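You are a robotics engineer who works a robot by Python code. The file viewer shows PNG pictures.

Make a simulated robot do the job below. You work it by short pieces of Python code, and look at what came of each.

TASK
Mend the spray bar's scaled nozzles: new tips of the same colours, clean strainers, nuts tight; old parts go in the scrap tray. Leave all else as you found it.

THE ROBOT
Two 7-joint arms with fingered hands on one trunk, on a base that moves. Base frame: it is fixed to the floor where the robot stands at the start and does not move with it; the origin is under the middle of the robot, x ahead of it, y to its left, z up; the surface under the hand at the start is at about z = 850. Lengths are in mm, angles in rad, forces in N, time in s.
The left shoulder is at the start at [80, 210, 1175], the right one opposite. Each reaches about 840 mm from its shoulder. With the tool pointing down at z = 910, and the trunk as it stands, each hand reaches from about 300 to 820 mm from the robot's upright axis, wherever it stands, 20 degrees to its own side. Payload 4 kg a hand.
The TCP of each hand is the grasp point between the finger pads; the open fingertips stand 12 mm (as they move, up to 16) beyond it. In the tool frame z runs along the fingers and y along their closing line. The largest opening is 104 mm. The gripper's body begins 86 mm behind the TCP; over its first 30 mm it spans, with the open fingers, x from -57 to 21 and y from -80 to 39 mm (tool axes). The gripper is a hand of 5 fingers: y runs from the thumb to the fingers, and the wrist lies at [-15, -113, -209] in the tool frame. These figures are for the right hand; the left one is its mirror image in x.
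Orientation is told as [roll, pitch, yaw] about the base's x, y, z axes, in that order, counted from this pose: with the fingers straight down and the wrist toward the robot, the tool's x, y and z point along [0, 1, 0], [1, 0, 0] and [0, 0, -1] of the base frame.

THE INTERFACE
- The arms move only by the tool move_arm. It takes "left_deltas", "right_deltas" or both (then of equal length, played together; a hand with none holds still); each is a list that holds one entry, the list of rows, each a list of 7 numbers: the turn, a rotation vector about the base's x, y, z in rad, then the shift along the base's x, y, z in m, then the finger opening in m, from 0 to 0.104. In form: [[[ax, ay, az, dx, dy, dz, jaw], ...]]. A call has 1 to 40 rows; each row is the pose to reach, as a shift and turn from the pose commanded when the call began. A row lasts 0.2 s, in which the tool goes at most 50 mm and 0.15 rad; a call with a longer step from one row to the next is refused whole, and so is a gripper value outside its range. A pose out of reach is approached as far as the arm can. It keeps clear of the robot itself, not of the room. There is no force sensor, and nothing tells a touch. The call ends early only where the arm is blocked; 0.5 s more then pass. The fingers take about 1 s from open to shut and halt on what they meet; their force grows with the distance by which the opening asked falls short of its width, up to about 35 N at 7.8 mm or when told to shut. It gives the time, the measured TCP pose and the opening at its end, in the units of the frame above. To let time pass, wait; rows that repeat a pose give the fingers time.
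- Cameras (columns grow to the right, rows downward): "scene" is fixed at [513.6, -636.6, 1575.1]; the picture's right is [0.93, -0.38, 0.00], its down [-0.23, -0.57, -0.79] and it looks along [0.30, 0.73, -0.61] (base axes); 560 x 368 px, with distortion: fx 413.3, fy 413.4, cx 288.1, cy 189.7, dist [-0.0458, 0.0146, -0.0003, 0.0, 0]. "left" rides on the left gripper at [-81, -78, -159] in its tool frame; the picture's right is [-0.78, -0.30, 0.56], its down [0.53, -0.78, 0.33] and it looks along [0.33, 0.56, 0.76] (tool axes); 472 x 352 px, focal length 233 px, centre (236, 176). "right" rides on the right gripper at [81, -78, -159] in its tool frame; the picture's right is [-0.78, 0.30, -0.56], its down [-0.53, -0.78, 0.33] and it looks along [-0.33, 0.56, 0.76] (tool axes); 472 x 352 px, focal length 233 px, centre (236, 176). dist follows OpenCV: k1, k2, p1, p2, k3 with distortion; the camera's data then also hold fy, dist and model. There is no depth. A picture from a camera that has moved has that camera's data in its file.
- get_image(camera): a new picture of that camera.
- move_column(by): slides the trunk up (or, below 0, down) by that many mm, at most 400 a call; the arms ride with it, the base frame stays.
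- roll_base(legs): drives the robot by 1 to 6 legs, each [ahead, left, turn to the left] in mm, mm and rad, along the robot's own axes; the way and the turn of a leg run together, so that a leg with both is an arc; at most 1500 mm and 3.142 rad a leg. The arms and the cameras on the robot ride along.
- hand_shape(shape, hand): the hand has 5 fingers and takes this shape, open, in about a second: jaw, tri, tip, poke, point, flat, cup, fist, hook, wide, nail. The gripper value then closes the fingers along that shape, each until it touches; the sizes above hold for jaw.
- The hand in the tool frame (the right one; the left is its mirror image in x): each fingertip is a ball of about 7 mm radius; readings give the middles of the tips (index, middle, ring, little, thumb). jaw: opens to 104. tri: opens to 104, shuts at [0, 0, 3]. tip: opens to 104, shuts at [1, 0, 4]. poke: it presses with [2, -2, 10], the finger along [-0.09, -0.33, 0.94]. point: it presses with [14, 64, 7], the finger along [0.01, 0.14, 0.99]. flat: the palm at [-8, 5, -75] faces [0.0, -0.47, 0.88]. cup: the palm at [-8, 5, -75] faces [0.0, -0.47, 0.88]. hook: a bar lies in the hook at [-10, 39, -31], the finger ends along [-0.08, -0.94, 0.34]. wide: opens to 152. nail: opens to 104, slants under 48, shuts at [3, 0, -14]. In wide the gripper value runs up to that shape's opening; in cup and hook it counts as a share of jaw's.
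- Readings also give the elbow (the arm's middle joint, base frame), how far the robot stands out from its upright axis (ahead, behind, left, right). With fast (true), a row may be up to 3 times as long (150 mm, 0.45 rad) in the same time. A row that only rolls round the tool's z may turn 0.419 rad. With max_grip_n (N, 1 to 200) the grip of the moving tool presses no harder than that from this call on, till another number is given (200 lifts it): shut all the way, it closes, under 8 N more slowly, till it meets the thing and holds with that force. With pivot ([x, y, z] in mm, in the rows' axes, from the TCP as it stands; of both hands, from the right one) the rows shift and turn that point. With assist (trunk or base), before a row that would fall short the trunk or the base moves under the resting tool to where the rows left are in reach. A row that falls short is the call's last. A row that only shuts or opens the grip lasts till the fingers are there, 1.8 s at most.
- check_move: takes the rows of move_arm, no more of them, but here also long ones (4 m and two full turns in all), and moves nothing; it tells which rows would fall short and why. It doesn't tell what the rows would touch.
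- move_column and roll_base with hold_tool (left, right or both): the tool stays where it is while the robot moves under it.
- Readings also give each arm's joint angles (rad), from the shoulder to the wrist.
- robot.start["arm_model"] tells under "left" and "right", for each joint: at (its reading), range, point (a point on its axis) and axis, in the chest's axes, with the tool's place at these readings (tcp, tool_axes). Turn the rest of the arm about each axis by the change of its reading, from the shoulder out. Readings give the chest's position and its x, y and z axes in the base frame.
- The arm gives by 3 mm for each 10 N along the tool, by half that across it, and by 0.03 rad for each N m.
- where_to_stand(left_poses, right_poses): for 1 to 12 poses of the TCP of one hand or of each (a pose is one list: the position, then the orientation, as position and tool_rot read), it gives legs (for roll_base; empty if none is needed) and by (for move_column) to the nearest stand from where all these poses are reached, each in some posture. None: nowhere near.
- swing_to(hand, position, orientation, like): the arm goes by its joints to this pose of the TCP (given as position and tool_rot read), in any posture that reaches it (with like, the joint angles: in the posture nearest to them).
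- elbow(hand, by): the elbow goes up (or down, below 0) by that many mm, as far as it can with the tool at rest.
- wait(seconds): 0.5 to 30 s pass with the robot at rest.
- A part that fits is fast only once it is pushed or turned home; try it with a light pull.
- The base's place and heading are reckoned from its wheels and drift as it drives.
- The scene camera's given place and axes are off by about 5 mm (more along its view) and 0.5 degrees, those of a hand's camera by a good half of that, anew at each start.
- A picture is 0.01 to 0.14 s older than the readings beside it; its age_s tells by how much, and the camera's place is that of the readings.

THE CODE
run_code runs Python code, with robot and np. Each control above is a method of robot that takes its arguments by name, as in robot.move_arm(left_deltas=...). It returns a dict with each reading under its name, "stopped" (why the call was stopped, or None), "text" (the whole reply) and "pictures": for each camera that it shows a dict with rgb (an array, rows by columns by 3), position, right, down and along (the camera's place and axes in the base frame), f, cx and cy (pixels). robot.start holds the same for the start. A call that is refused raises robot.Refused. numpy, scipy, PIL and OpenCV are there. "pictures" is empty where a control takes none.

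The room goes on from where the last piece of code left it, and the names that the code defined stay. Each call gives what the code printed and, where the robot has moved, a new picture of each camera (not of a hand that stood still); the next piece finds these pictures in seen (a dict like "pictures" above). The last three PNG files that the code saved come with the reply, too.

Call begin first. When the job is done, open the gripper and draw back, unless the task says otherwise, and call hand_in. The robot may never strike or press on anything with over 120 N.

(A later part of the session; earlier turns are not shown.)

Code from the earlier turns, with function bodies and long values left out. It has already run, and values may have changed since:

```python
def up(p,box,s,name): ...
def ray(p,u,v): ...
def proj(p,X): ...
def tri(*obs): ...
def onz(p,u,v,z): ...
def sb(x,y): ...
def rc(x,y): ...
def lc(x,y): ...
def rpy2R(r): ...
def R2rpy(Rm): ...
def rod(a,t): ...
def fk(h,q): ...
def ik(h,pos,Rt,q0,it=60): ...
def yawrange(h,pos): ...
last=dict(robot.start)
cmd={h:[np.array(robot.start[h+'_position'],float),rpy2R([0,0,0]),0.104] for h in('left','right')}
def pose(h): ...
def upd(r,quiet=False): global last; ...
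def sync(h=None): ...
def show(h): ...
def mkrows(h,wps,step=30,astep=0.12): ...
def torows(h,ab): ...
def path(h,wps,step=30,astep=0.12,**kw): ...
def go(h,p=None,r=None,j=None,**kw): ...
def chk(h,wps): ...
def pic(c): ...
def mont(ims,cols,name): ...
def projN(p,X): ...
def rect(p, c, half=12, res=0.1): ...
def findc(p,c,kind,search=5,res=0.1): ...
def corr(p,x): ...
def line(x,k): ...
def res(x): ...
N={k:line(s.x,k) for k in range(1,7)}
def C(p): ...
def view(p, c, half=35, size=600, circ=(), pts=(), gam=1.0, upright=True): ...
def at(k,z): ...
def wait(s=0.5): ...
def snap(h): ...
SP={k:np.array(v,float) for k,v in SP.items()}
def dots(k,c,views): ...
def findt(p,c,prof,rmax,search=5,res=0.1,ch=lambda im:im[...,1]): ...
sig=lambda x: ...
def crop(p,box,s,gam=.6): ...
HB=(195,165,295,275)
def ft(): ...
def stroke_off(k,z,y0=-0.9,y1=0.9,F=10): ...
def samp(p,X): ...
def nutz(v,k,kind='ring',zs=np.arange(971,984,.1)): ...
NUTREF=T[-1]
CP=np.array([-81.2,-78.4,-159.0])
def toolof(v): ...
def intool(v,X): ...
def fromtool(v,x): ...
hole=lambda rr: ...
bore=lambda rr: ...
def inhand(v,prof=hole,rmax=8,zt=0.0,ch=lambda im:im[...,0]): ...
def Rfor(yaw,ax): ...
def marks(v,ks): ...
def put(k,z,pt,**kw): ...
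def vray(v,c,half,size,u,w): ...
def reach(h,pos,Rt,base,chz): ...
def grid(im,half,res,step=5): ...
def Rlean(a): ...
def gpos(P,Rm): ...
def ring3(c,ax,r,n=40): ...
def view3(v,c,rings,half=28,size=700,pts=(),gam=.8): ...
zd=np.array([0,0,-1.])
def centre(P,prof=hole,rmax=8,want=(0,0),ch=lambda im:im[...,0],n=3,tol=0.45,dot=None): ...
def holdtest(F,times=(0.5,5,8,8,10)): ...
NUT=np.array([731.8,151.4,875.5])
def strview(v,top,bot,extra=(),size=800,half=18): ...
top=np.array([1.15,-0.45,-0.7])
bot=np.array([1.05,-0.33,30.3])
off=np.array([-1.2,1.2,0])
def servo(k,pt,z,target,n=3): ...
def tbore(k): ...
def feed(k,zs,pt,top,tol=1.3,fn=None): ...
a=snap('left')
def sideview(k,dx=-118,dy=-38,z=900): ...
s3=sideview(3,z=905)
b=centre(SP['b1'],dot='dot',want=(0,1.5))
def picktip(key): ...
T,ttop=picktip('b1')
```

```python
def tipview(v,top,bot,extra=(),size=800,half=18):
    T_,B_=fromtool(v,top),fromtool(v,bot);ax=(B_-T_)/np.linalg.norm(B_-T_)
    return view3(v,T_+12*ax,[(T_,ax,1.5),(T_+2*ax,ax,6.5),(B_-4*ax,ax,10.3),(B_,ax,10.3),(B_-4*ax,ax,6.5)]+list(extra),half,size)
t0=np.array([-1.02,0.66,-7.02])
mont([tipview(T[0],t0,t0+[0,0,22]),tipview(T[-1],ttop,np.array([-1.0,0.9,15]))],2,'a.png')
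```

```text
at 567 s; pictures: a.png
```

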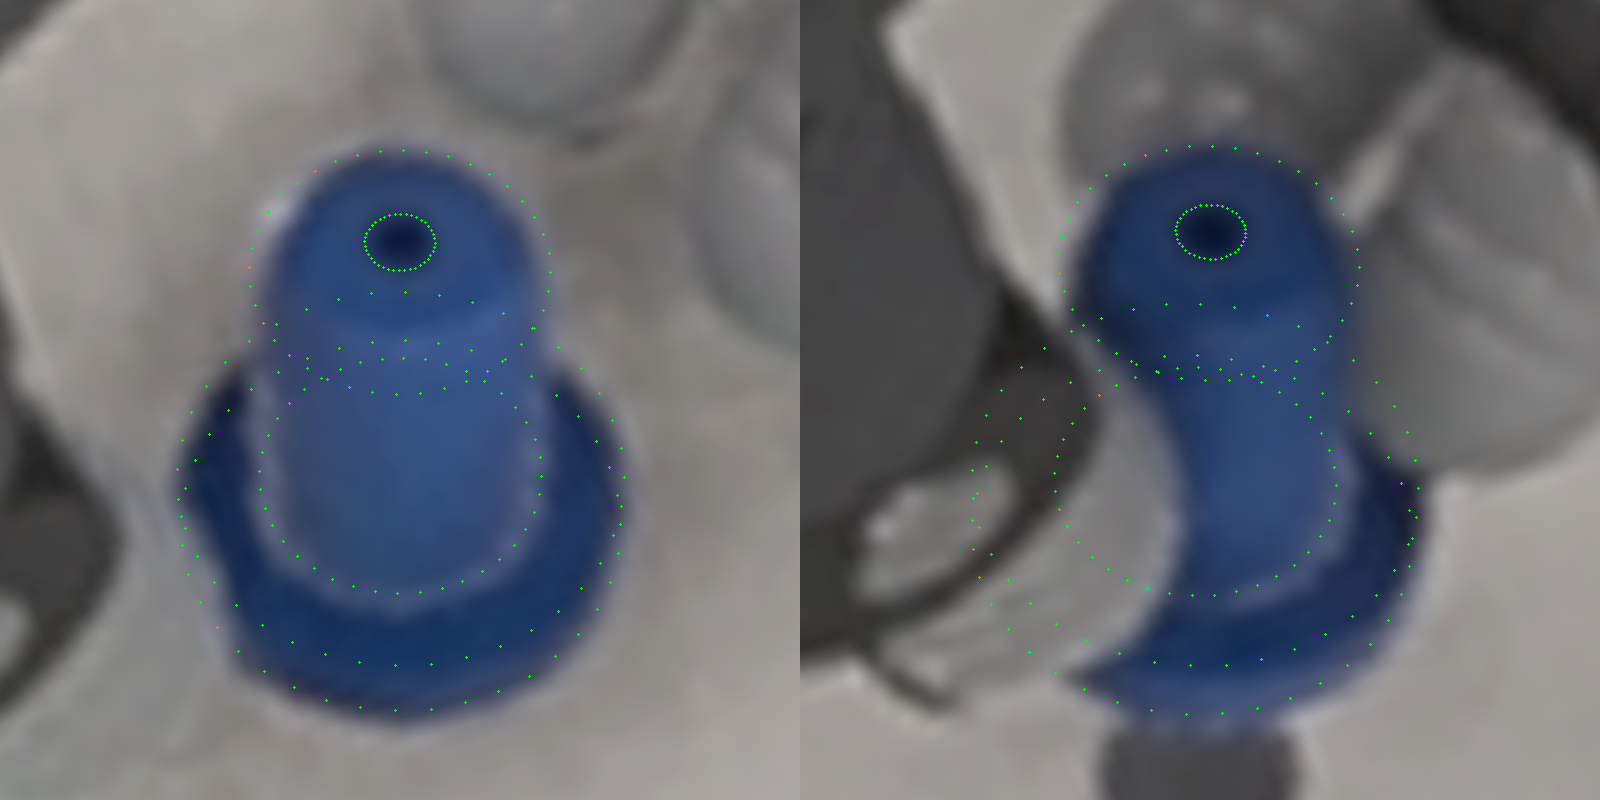

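```python
tbot=np.array([-1.25,1.15,15.0]);Rw=Rfor(-0.3,tbot-ttop)
def thole(k):
    def f(a):
        uv,sc,B=findt(C(a),at(k,967.3),hole,8);return B,sc
    return f
def tipin(v):
    uv,sc,X=findc(C(v),fromtool(v,ttop),'dot');return X,sc
go('left',[640,-100,1025],step=25);put(3,1012,tbot,step=28)
a,B=servo(3,tbot,1002,thole(3));print(intool(a,tipin(a)[0]))
put(3,976,tbot,step=6);wait();b=snap('left');print(marks(a,[2,4,5]),marks(b,[2,4,5]),fromtool(b,tbot))
def mshift(a,b,ks):
    d=[np.array(y[2])-x[2] for x,y in zip(marks(a,ks),marks(b,ks)) if min(x[1],y[1])>.6];return np.r_[np.mean(d,0),0]
Bb=B+mshift(a,b,[2,4,5]);print(Bb-fromtool(b,tbot))
mont([tipview(a,ttop,tbot,[(B,zd,4.4)],half=26),tipview(b,ttop,tbot,[(Bb,zd,10.5),(Bb-[0,0,8],zd,10.5)],half=26)],2,'a.png')
```

```text
off [ 0.82 -3.4   1.05] [0.001, -0.005, 0.001]
 target [846.18 188.48 967.3 ] 0.97 err [ -1.41   1.46 -34.87] off [-1.43 -0.08  0.  ] open 8.4
 target [844.38 187.88 967.3 ] 0.96 err [ -0.75  -0.01 -35.99] off [-2.55  1.09  0.  ] open 8.4
  off [ 0.65 -3.47  0.25] [0.001, -0.005, 0.001]
 target [844.18 188.18 967.3 ] 0.96 err [ -0.57  -0.28 -34.82] off [-3.15  1.09  0.  ] open 8.4
[-1.26  2.3  -7.03]
  off [ 0.3  -2.54 -1.15] [0.001, -0.005, 0.001]
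[(2, 0.76, [-2.3, -0.2]), (4, 0.99, [-2.0, 0.2]), (5, 0.96, [-1.8, 1.1])] [(2, 0.77, [-0.8, 0.2]), (4, 0.98, [-1.0, -0.9]), (5, 0.96, [-0.9, -0.7])] [843.87 187.89 976.35]
[ 1.45 -0.55 -9.05]
at 577 s; pictures: scene, left, a.png
```

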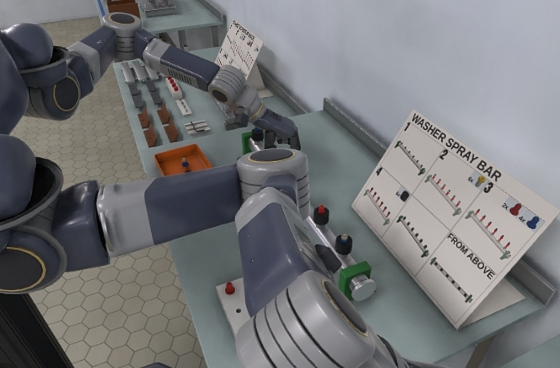

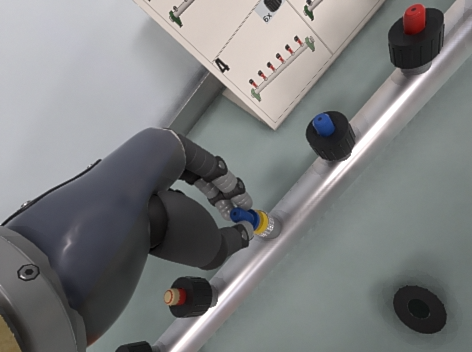

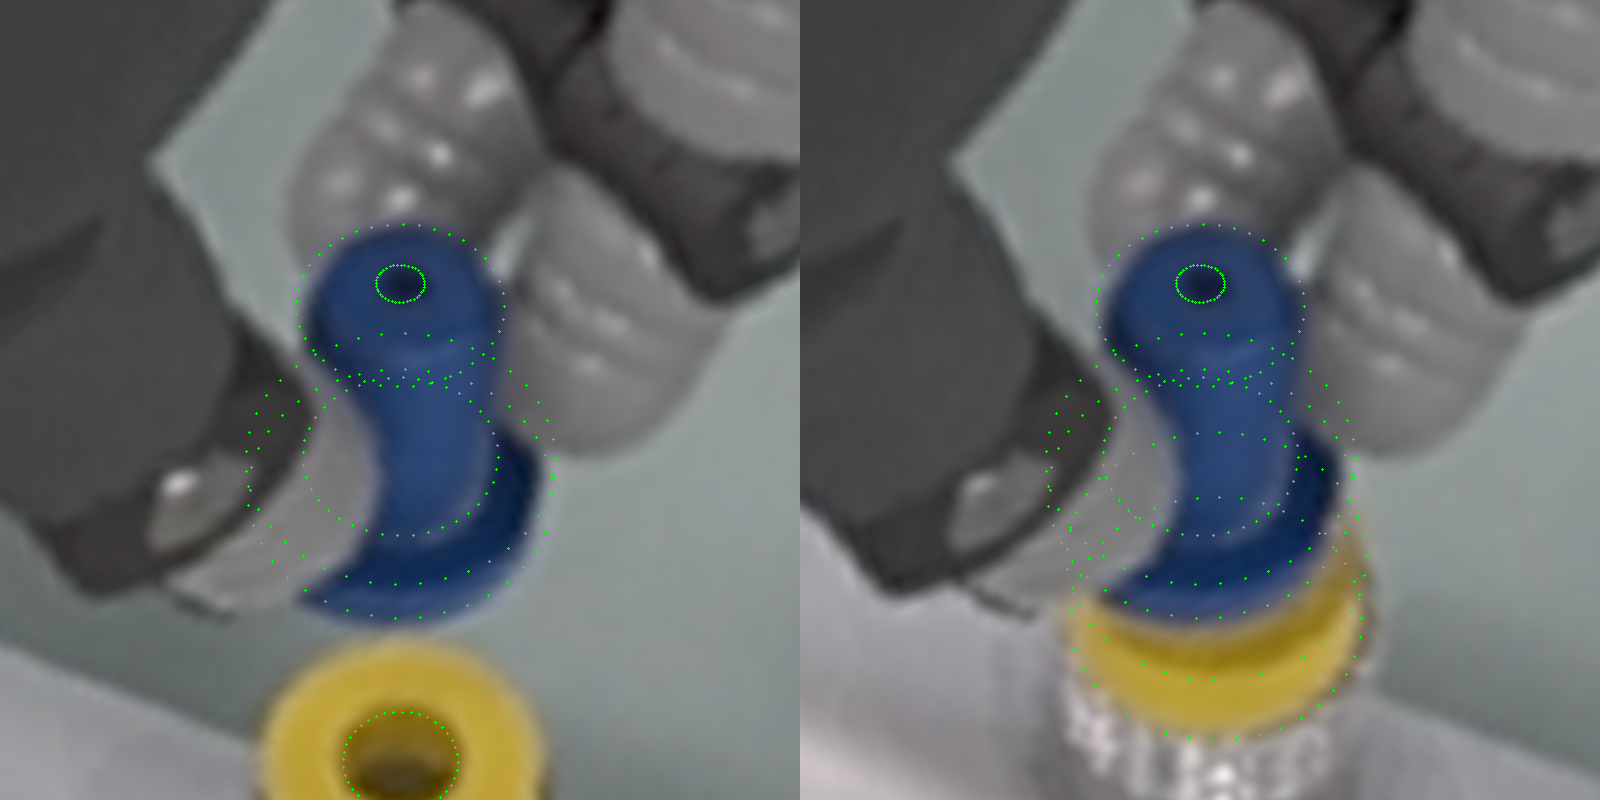

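```python
def flange(v,top,guess,col='b',r=10.3):
    p=C(v);t,Rt=toolof(v);a0=np.arctan2(CP[1],CP[0]);best=None
    th=a0+np.linspace(-0.35,1.5,30)*FS_SIGN
    f=(lambda s:s[:,2]-s[:,0]) if col=='b' else (lambda s:s[:,0]-s[:,1])
    for dx in np.arange(-2,2.01,.1):
        for dy in np.arange(-2,2.01,.1):
            c=np.array(guess)+[dx,dy,0];ax=(c-top)/np.linalg.norm(c-top)
            U=np.c_[np.cos(th),np.sin(th),0*th];U[:,2]=-(U[:,:2]@ax[:2])/ax[2]
            i=f(samp(p,t+(c+(r-.9)*U)@Rt.T));o=f(samp(p,t+(c+(r+.9)*U)@Rt.T))
            s=np.mean(i-o)
            if best is None or s>best[0]:best=(s,c)
    return best
FS_SIGN=-1
print('ref',flange(T[0],t0,t0+[0,0,22]),t0)
print(flange(T[-1],ttop,tbot));print(flange(a,ttop,tbot),flange(b,ttop,tbot))
wait(2);c=snap('left');print(intool(c,tipin(c)[0]),flange(c,ttop,tbot),ft(),last['left_opening'])
```

```text
ref (np.float32(38.360157), array([-1.02,  0.56, 14.98])) [-1.02  0.66 -7.02]
(np.float32(33.121582), array([-1.55,  0.75, 15.  ]))
(np.float32(44.509018), array([-1.45, -0.85, 15.  ])) (np.float32(86.137726), array([-1.05, -0.85, 15.  ]))
[-1.26  2.3  -7.02] (np.float32(84.66966), array([-1.25, -0.85, 15.  ])) [[-9.2, 10.3, 3.7], [7.8, 9.9, 5.0], [-0.1, -11.4, 2.1]] 8.4
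at 579 s; pictures: scene
```

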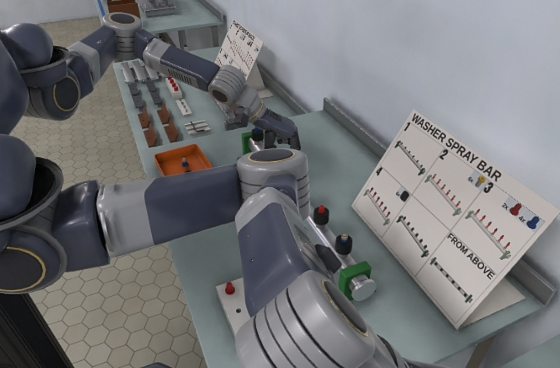

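```python
ttop=np.array([-1.26,2.3,-7.02])
fa=flange(a,ttop,[-1.2,-0.8,15]);fc=flange(c,ttop,[-1.2,-0.8,15]);print(fa,fc)
mont([tipview(a,ttop,fa[1]),tipview(c,ttop,fc[1])],2,'a.png')
```

```text
(np.float32(47.886295), array([-1.4, -2.2, 15. ])) (np.float32(85.45377), array([-1. , -0.9, 15. ]))
at 579 s; pictures: a.png
```

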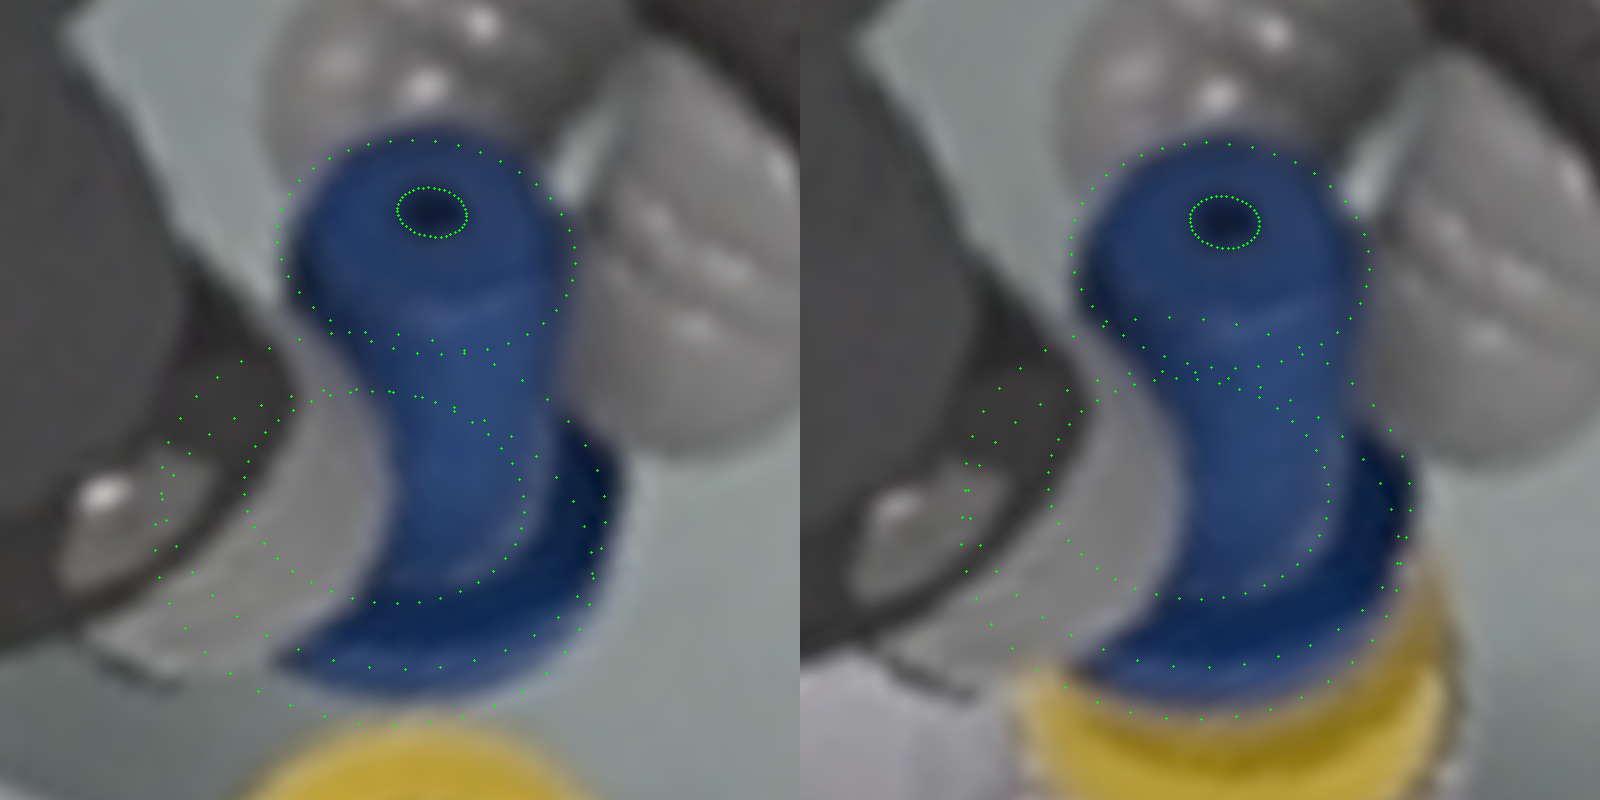

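```python
tbot=np.array([-0.95,0.0,15.0]);Rw=Rfor(-0.3,tbot-ttop)
off[:2]+=[1.0,-0.4]
for i in range(3):
    put(3,976,tbot);wait();b=snap('left')
    Bb=B+mshift(a,b,[2,4,5]);e=Bb-fromtool(b,tbot);print(e,intool(b,tipin(b)[0]))
    off[:2]+=.7*e[:2]
    if np.hypot(*e[:2])<.45:break
put(3,973,tbot);wait();c=snap('left');Bc=B+mshift(a,c,[2,4,5]);print(Bc-fromtool(c,tbot),intool(c,tipin(c)[0]))
mont([tipview(v,ttop,tbot,[(q,zd,10.5),(q-[0,0,8],zd,10.5)],half=24) for v,q in((b,Bb),(c,Bc))],2,'a.png')
```

```text
[ 1.37 -0.5  -9.48] [-1.26  2.3  -7.02]
  off [-0.08 -1.96  1.8 ] [0.001, -0.007, 0.003]
[-0.57  0.03 -8.28] [-1.26  2.3  -7.02]
[-0.54  0.08 -8.28] [-1.26  2.3  -7.02]
[-0.2   0.4  -6.58] [-1.16  2.27 -7.02]
at 583 s; pictures: scene, left, a.png
```

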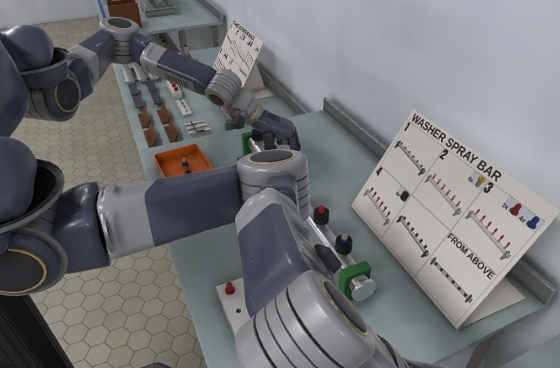

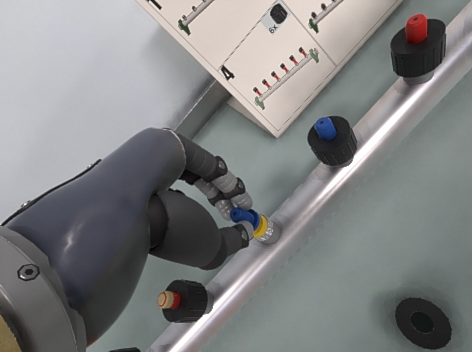

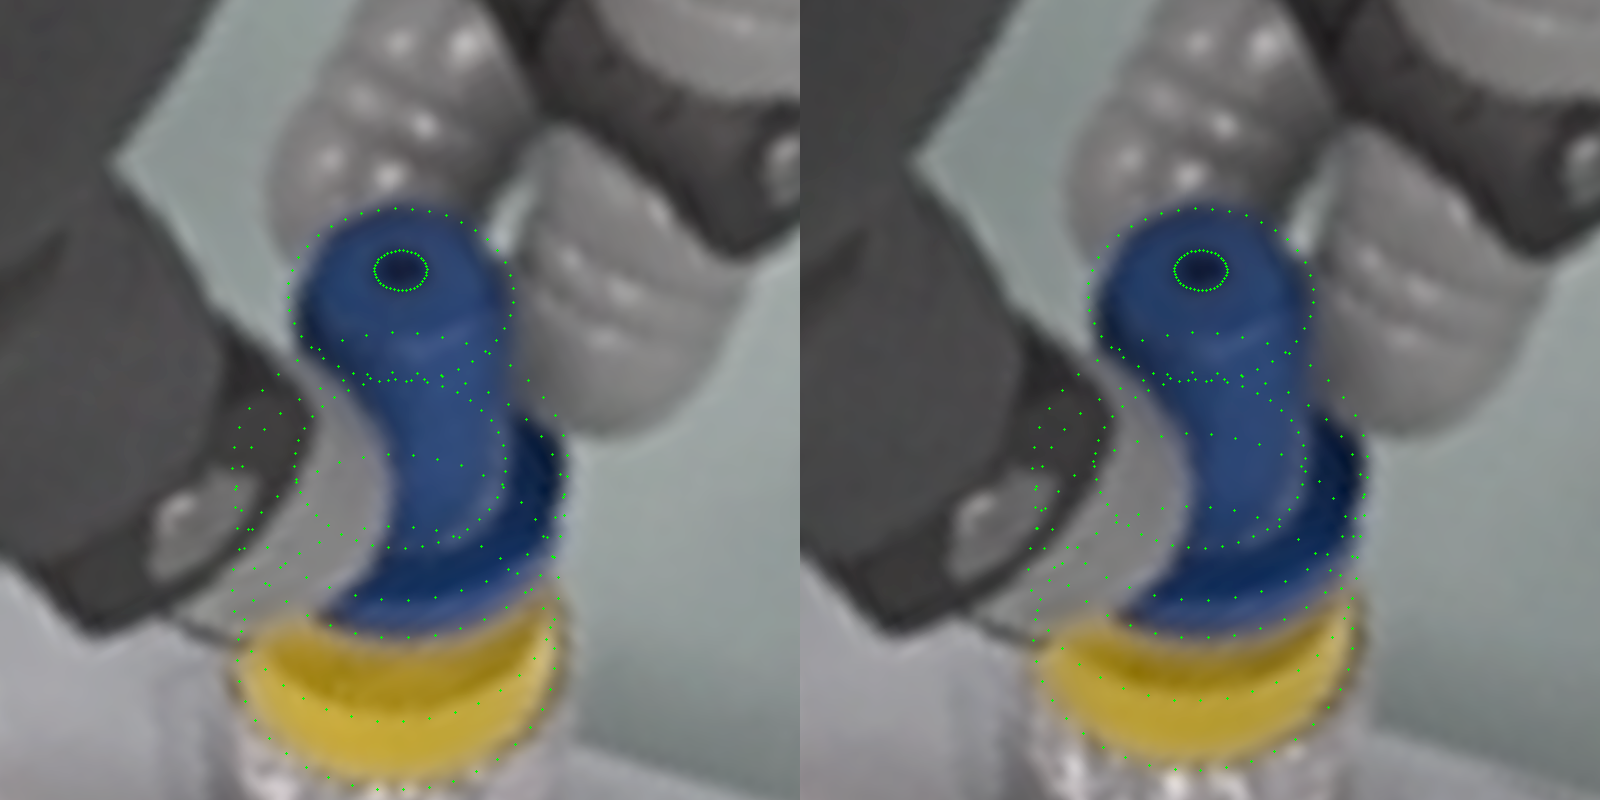

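```python
T=feed(3,(971,969,967.3),tbot,ttop,fn=tipin)
mont([tipview(v,ttop,tbot,half=24,size=640) for v in T],3,'a.png')
```

```text
971 shift [ 0. -0.  0.] 0.96 z 972.9 8.4
969 shift [ 0.  0. -0.] 0.96 z 968.3 8.4
967.3 shift [0.18 0.26 0.03] 0.97 z 967.4 8.5
at 586 s; pictures: scene, left, a.png
```

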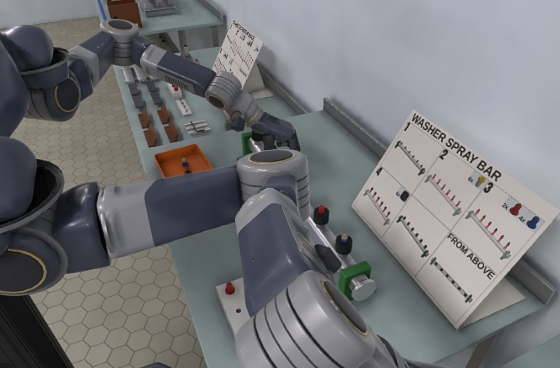

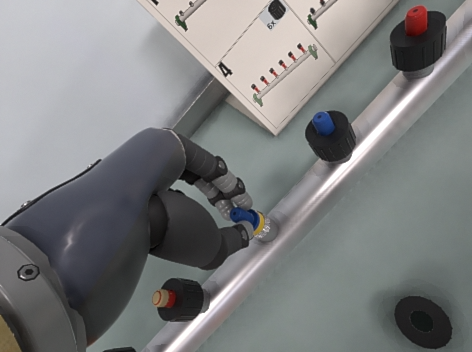

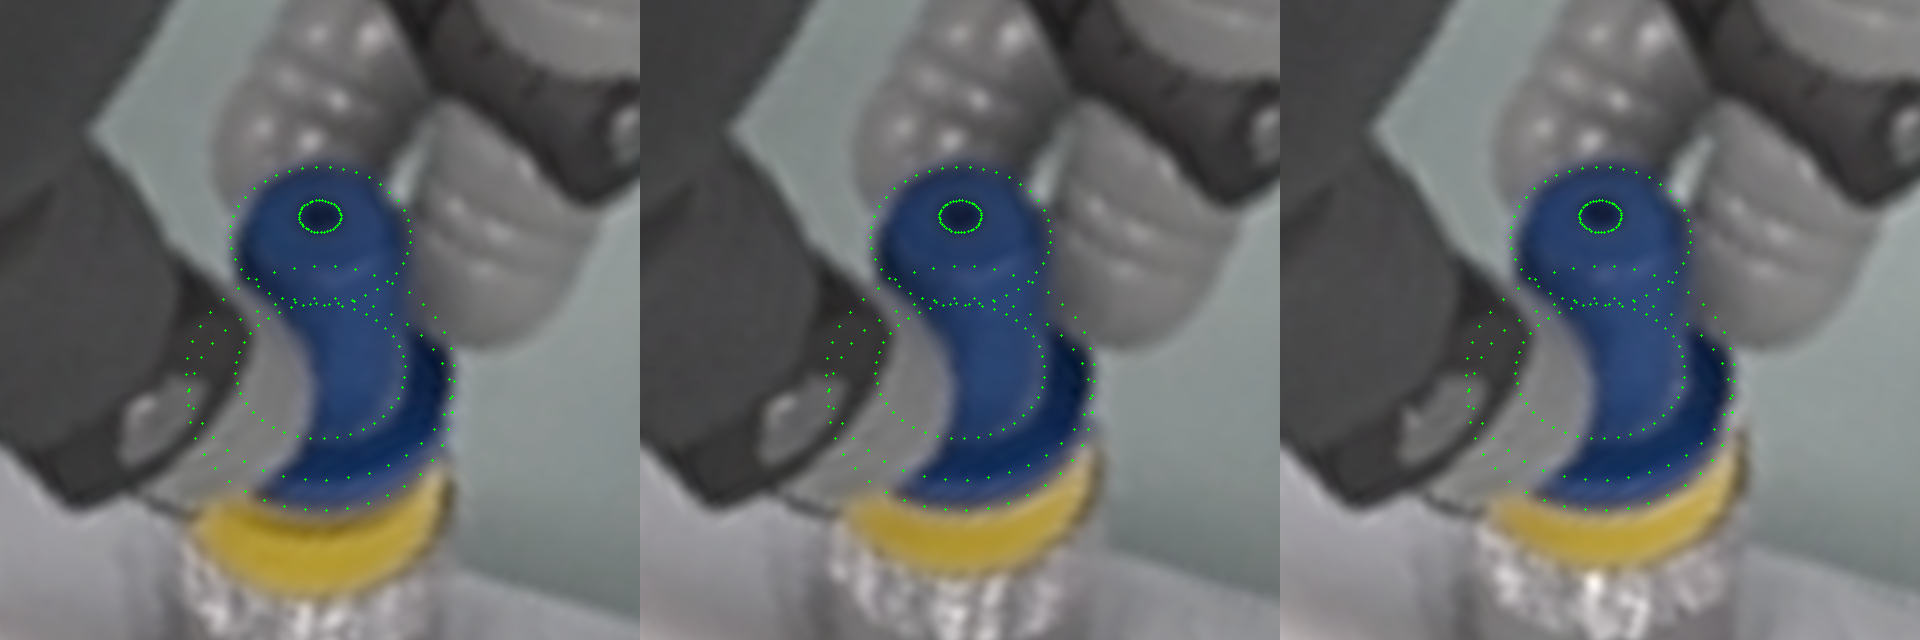

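```python
go('left',j=16);go('left',j=30);wait();a=snap('left')
go('left',cmd['left'][0]+[0,0,45],step=10);wait();a2=snap('left')
go('left',[730,151,1025],[0,0,0],j=52);go('left',[730,151,895],step=25);wait();s3=snap('left')
nh=lambda rr:sig(rr-17)
def findnut(v,P):
    # top-face centre from the dark hole in the top
    return findt(C(v),P,lambda rr:sig(rr-7.0),11,ch=lambda im:im.mean(2))
uv,sc,X=findnut(s3,NUT);print(X,sc,intool(s3,X))
uv,sc,X3=findc(C(a2),at(3,990),'dot');print(X3-N[3],marks(a2,[2,4,5]))
mont([crop(a,HB,5.5),view(s3,at(3,970),35,605,[(at(3,967.3),10.5),(at(3,959.3),11)],[N[3]],.7),view(s3,NUT-[0,0,8],30,605,[(X,17),(X,7),(X-[0,0,24],17)],[],.6)],3,'a.png')
```

```text
off [ 1.  -0.7  2.2] [0.003, -0.005, -0.001]
[731.7 149.4 875.5] 0.9154675 [-0.73 -0.2  21.72]
[-2.4 -1.   0. ] [(2, 0.73, [-0.8, -0.1]), (4, 0.99, [-0.4, -1.3]), (5, 0.96, [-0.1, -1.8])]
at 595 s; pictures: scene, left, a.png
```

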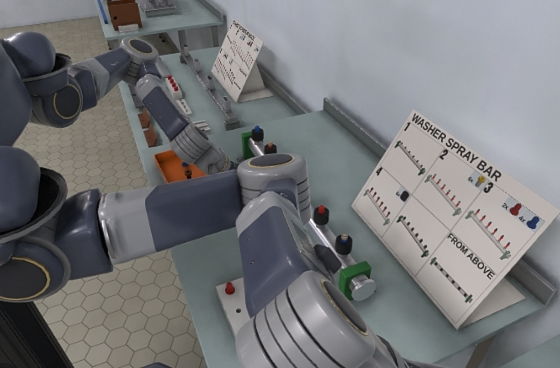

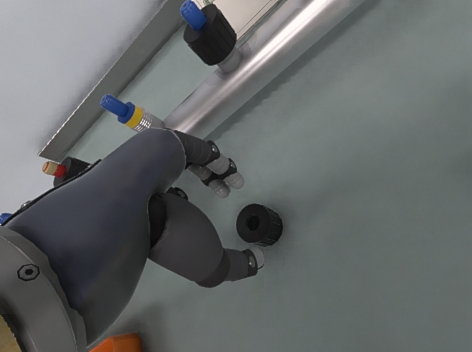

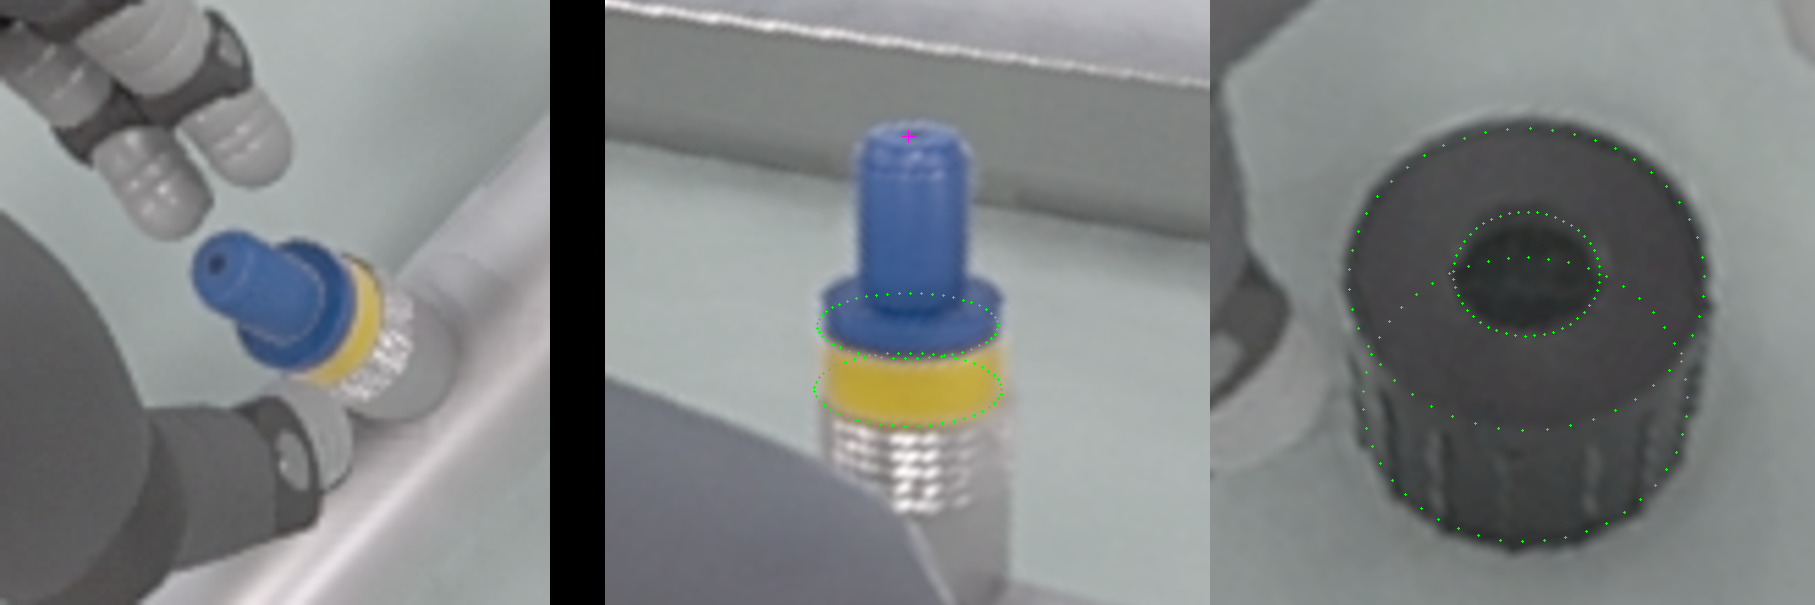

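```python
def centre_nut(P,want=(0,0.7),n=2):
    for i in range(n):
        v=snap('left');uv,sc,X=findnut(v,P);t,Rt=toolof(v);e=X-(t+Rt@[want[0],want[1],0]);e[2]=0
        print(' nut',X,round(float(sc),2),e[:2],round(t[2],1))
        if np.hypot(*e[:2])<.6 or sc<.6:break
        go('left',cmd['left'][0]+e*.8);wait()
    return v,X
def picknut(P):
    base=cmd['left'][0].copy();base[2]=868.8
    go('left',base,step=8,j=48);wait();v,X=centre_nut(P);n0=intool(v,X);base=cmd['left'][0].copy();print(n0)
    for j in(43,39.5,36,32.5): go('left',j=j)
    go('left',j=0,max_grip_n=7);wait();b=snap('left')
    go('left',base+[0,0,20],step=4);wait(1);c=snap('left')
    uv,sc,X=findnut(c,fromtool(c,n0));print(intool(c,X),sc,ft())
    return c,intool(c,X)
def nutview(v,top,bot,extra=(),size=700,half=26):
    T_,B_=fromtool(v,top),fromtool(v,bot);ax=(B_-T_)/np.linalg.norm(B_-T_)
    return view3(v,T_+10*ax,[(T_,ax,7),(T_,ax,17.2),(B_,ax,17.4)]+list(extra),half,size,gam=.6)
c,ntop=picknut(NUT)
uv,sc,X=findnut(NUTREF,fromtool(NUTREF,[0,0,-6]));r0=intool(NUTREF,X);print(r0)
mont([nutview(c,ntop,ntop+[0,0,24]),nutview(NUTREF,r0,r0+[0,0,24])],2,'a.png')
```

```text
nut [730.8 149.  875.5] 0.58 [ 0.48 -0.94] 870.0
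[-0.93  1.2  -5.52]
[ 0.67  3.   -5.51] 0.61823004 [[-8.6, 20.4, 3.9], [8.7, 20.1, 3.3], [0.3, -22.3, 3.6]]
[ 2.34  2.61 -5.99]
at 604 s; pictures: scene, left, a.png
```

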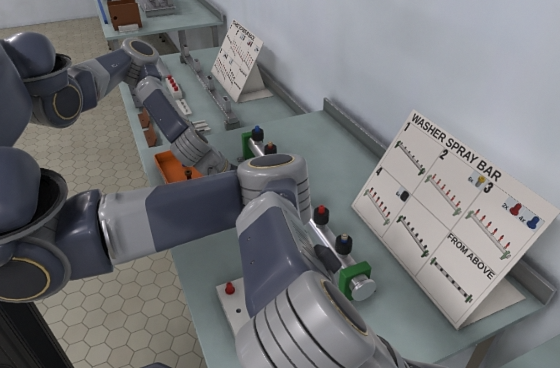

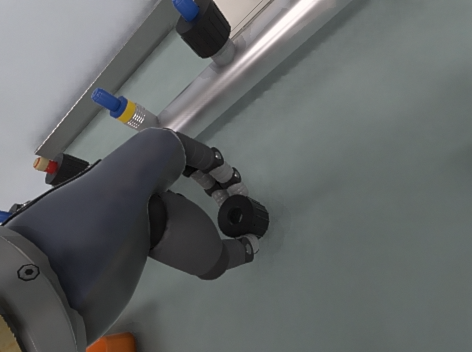

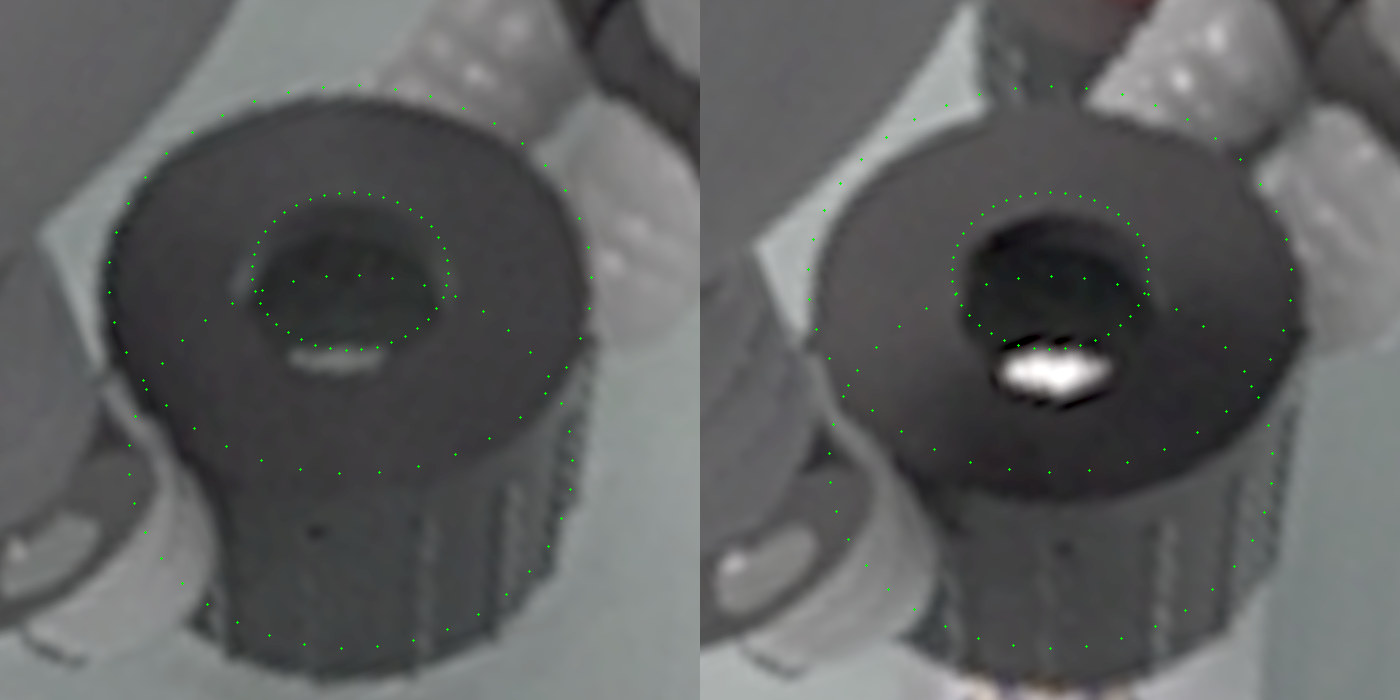

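```python
ntop=np.array([0.0,1.9,-5.7]);nbot=np.array([0.0,1.1,18.3]);Rw=Rfor(-0.2,nbot-ntop)
def tdot(k):
    def f(a):
        uv,sc,B=findc(C(a),at(k,990),'dot');return B,sc
    return f
off=np.array([-2.0,0.5,0])
go('left',[730,151,1050],step=30);put(3,1032,nbot,step=28)
a,B=servo(3,nbot,1032,tdot(3));print(marks(a,[2,4,5]))
axo=np.array([0.6,0,0])
for i in range(3):
    put(3,992,nbot,step=8);wait();b=snap('left')
    Bb=B+axo+mshift(a,b,[2,4,5]);e=Bb-fromtool(b,nbot);print(e,marks(b,[2,4,5]))
    off[:2]+=.7*e[:2]
    if np.hypot(*e[:2])<.5:break
mont([nutview(a,ntop,nbot,[(B,zd,1.5)],half=40),nutview(b,ntop,nbot,[(Bb-axo-[0,0,19],zd,10.3),(Bb-[0,0,31],zd,11.3)],half=40)],2,'a.png')
```

```text
target [843.98 186.38 990.  ] 0.96 err [ -1.5   -1.29 -43.19] off [-2.   0.5  0. ] open 27.6
 target [845.78 187.48 990.  ] 0.97 err [  0.18   0.12 -43.03] off [-3.2  -0.54  0.  ] open 27.4
[(2, 0.76, [-0.7, -0.3]), (4, 0.99, [-0.4, -1.3]), (5, 0.98, [-0.2, -1.3])]
[ 1.24  0.86 -1.86] [(2, 0.76, [-0.4, -0.7]), (4, 0.99, [-0.1, -1.4]), (5, 0.98, [0.2, -1.4])]
[ 0.91  0.28 -2.18] [(2, 0.8, [-0.5, -0.8]), (4, 0.99, [-0.1, -1.4]), (5, 0.98, [0.2, -1.4])]
[ 0.56 -0.12 -2.52] [(2, 0.77, [0.3, 0.6]), (4, 0.99, [0.4, -0.1]), (5, 0.98, [0.5, -0.1])]
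at 613 s; pictures: scene, left, a.png
```

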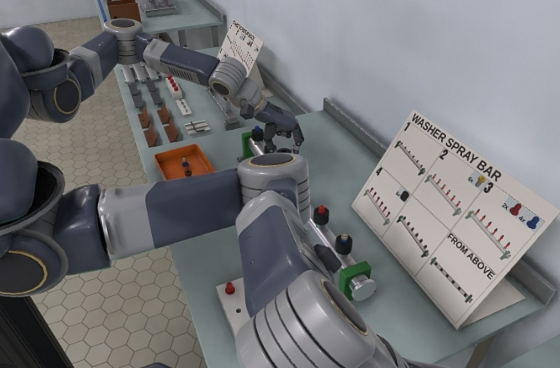

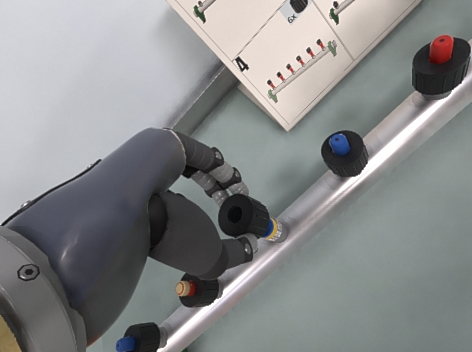

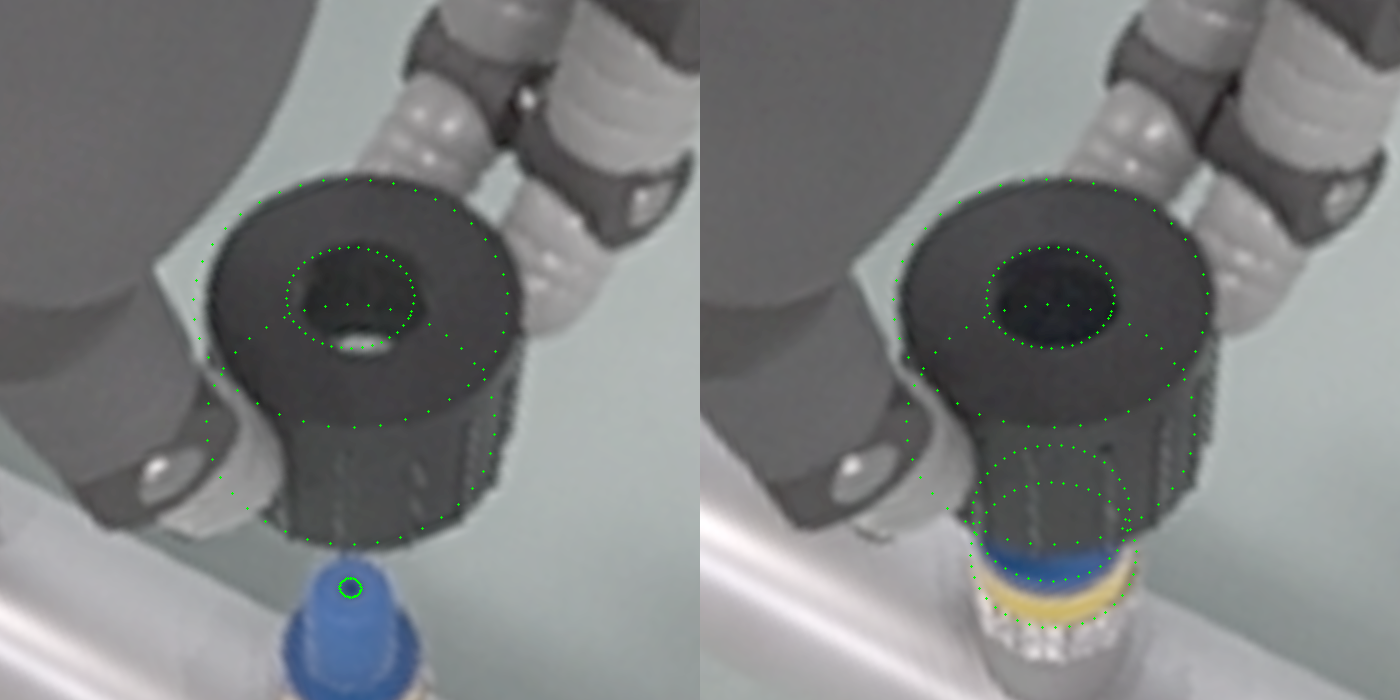

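```python
def edgefit(v,guess,r,angs,rng=3.0,ax=(0,0,1)):
    p=C(v);t,Rt=toolof(v);a0=np.arctan2(CP[1],CP[0]);th=a0-np.array(angs)
    U=np.c_[np.cos(th),np.sin(th),0*th];best=None;g=np.array(guess,float)
    for st,rn in((.4,rng),(.1,.5)):
        g0=g if best is None else best[1]
        for dx in np.arange(-rn,rn+.01,st):
            for dy in np.arange(-rn,rn+.01,st):
                c=g0+[dx,dy,0]
                i=samp(p,t+(c+(r-.7)*U)@Rt.T).mean(1);o=samp(p,t+(c+(r+.7)*U)@Rt.T).mean(1)
                s=np.mean(np.sqrt(o+5)-np.sqrt(i+5))
                if best is None or s>best[0]:best=(s,c)
    return best[1],round(float(best[0]),2)
def nutfit(v,z=-5.7):
    return edgefit(v,[0,1.5,z],17.3,np.linspace(1.55,4.6,50))
print(nutfit(c),nutfit(a),nutfit(b),nutfit(NUTREF))
go('left',None,None,max_grip_n=4);wait(2);b=snap('left');ntop,_=nutfit(b);print(ntop,ft())
wait(2);b2=snap('left');print(nutfit(b2))
nbot=ntop+[-0.3,-0.4,24]
Bb=B+axo+mshift(a,b2,[2,4,5]);print(Bb-fromtool(b2,nbot))
mont([nutview(v,ntop,nbot,[(Bb-axo-[0,0,19],zd,10.3),(Bb-[0,0,31],zd,11.3)],half=34,size=900) for v in(b2,)],2,'a.png')
```

```text
(array([ 0.1,  1.9, -5.7]), 3.23) (array([-0.8,  3.1, -5.7]), 3.96) (array([-0.5,  2.3, -5.7]), 3.72) (array([ 0.7,  1.7, -5.7]), 2.76)
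[-1.1  2.1 -5.7] [[-8.5, 21.3, 5.4], [8.9, 20.0, 4.4], [0.5, -21.9, 3.6]]
(array([-1.1,  2.1, -5.7]), 3.8)
[ 0.21  1.46 -2.45]
at 618 s; pictures: scene, a.png
```

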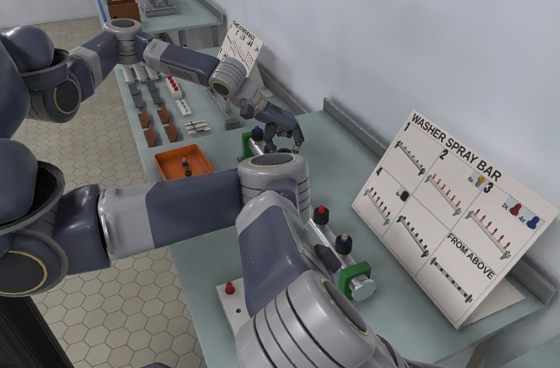

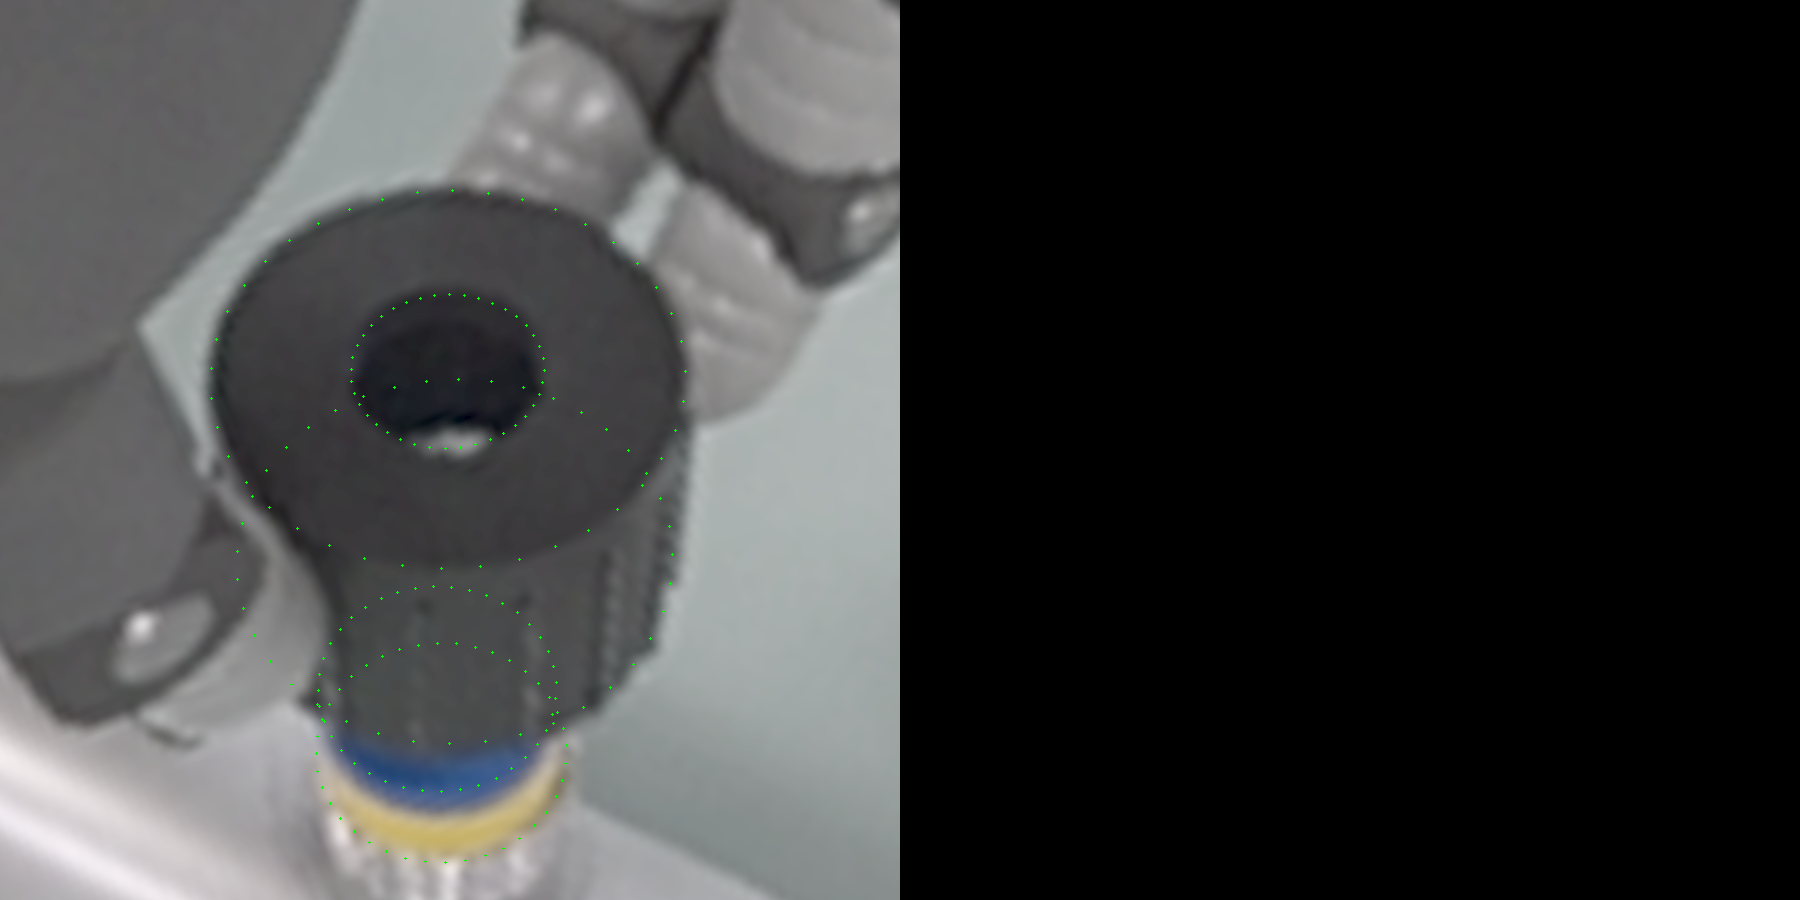

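```python
nbot=ntop+[-0.1,0,24];Rw=Rfor(-0.2,nbot-ntop)
def nutdown(k,a,B,zs,ks):
    global ntop,nbot
    T=[]
    for zz in zs:
        put(k,zz,nbot,step=4);wait();v=snap('left');T.append(v);nt,sc=nutfit(v)
        Bb=B+axo+mshift(a,v,ks);e=Bb-fromtool(v,nt+[0,0,15]);print(zz,'nut',nt,sc,'err',e[:2],'z',round(fromtool(v,nbot)[2],1),round(pose('left')[0][2]-cmd['left'][0][2],1))
        if zz>=971: off[:2]+=.7*e[:2]
        elif np.hypot(*(nt-ntop)[:2])>2: break
    return T
T=nutdown(3,a,B,(990,984,978,973,969,965),[2,4,5])
mont([crop(v,HB,5.5) for v in T],3,'a.png')
```

```text
990 nut [-1.1  2.1 -5.7] 3.79 err [ 0.1  -0.32] z 991.3 0.9
  off [ 0.85 -2.25 -0.7 ] [-0.003, -0.003, 0.004]
984 nut [-1.1  2.1 -5.7] 3.82 err [-0.42  1.11] z 983.9 -0.4
978 nut [-1.1  2.1 -5.7] 3.8 err [-0.52 -0.4 ] z 978.0 0.3
973 nut [-0.4  2.1 -5.7] 3.55 err [ 1.09 -1.37] z 973.8 0.4
969 nut [-0.5  2.3 -5.7] 3.66 err [-0.28  0.47] z 969.8 -0.1
965 nut [-0.5  2.1 -5.7] 3.56 err [-0.37  0.55] z 965.8 0.6
at 625 s; pictures: scene, left, a.png
```

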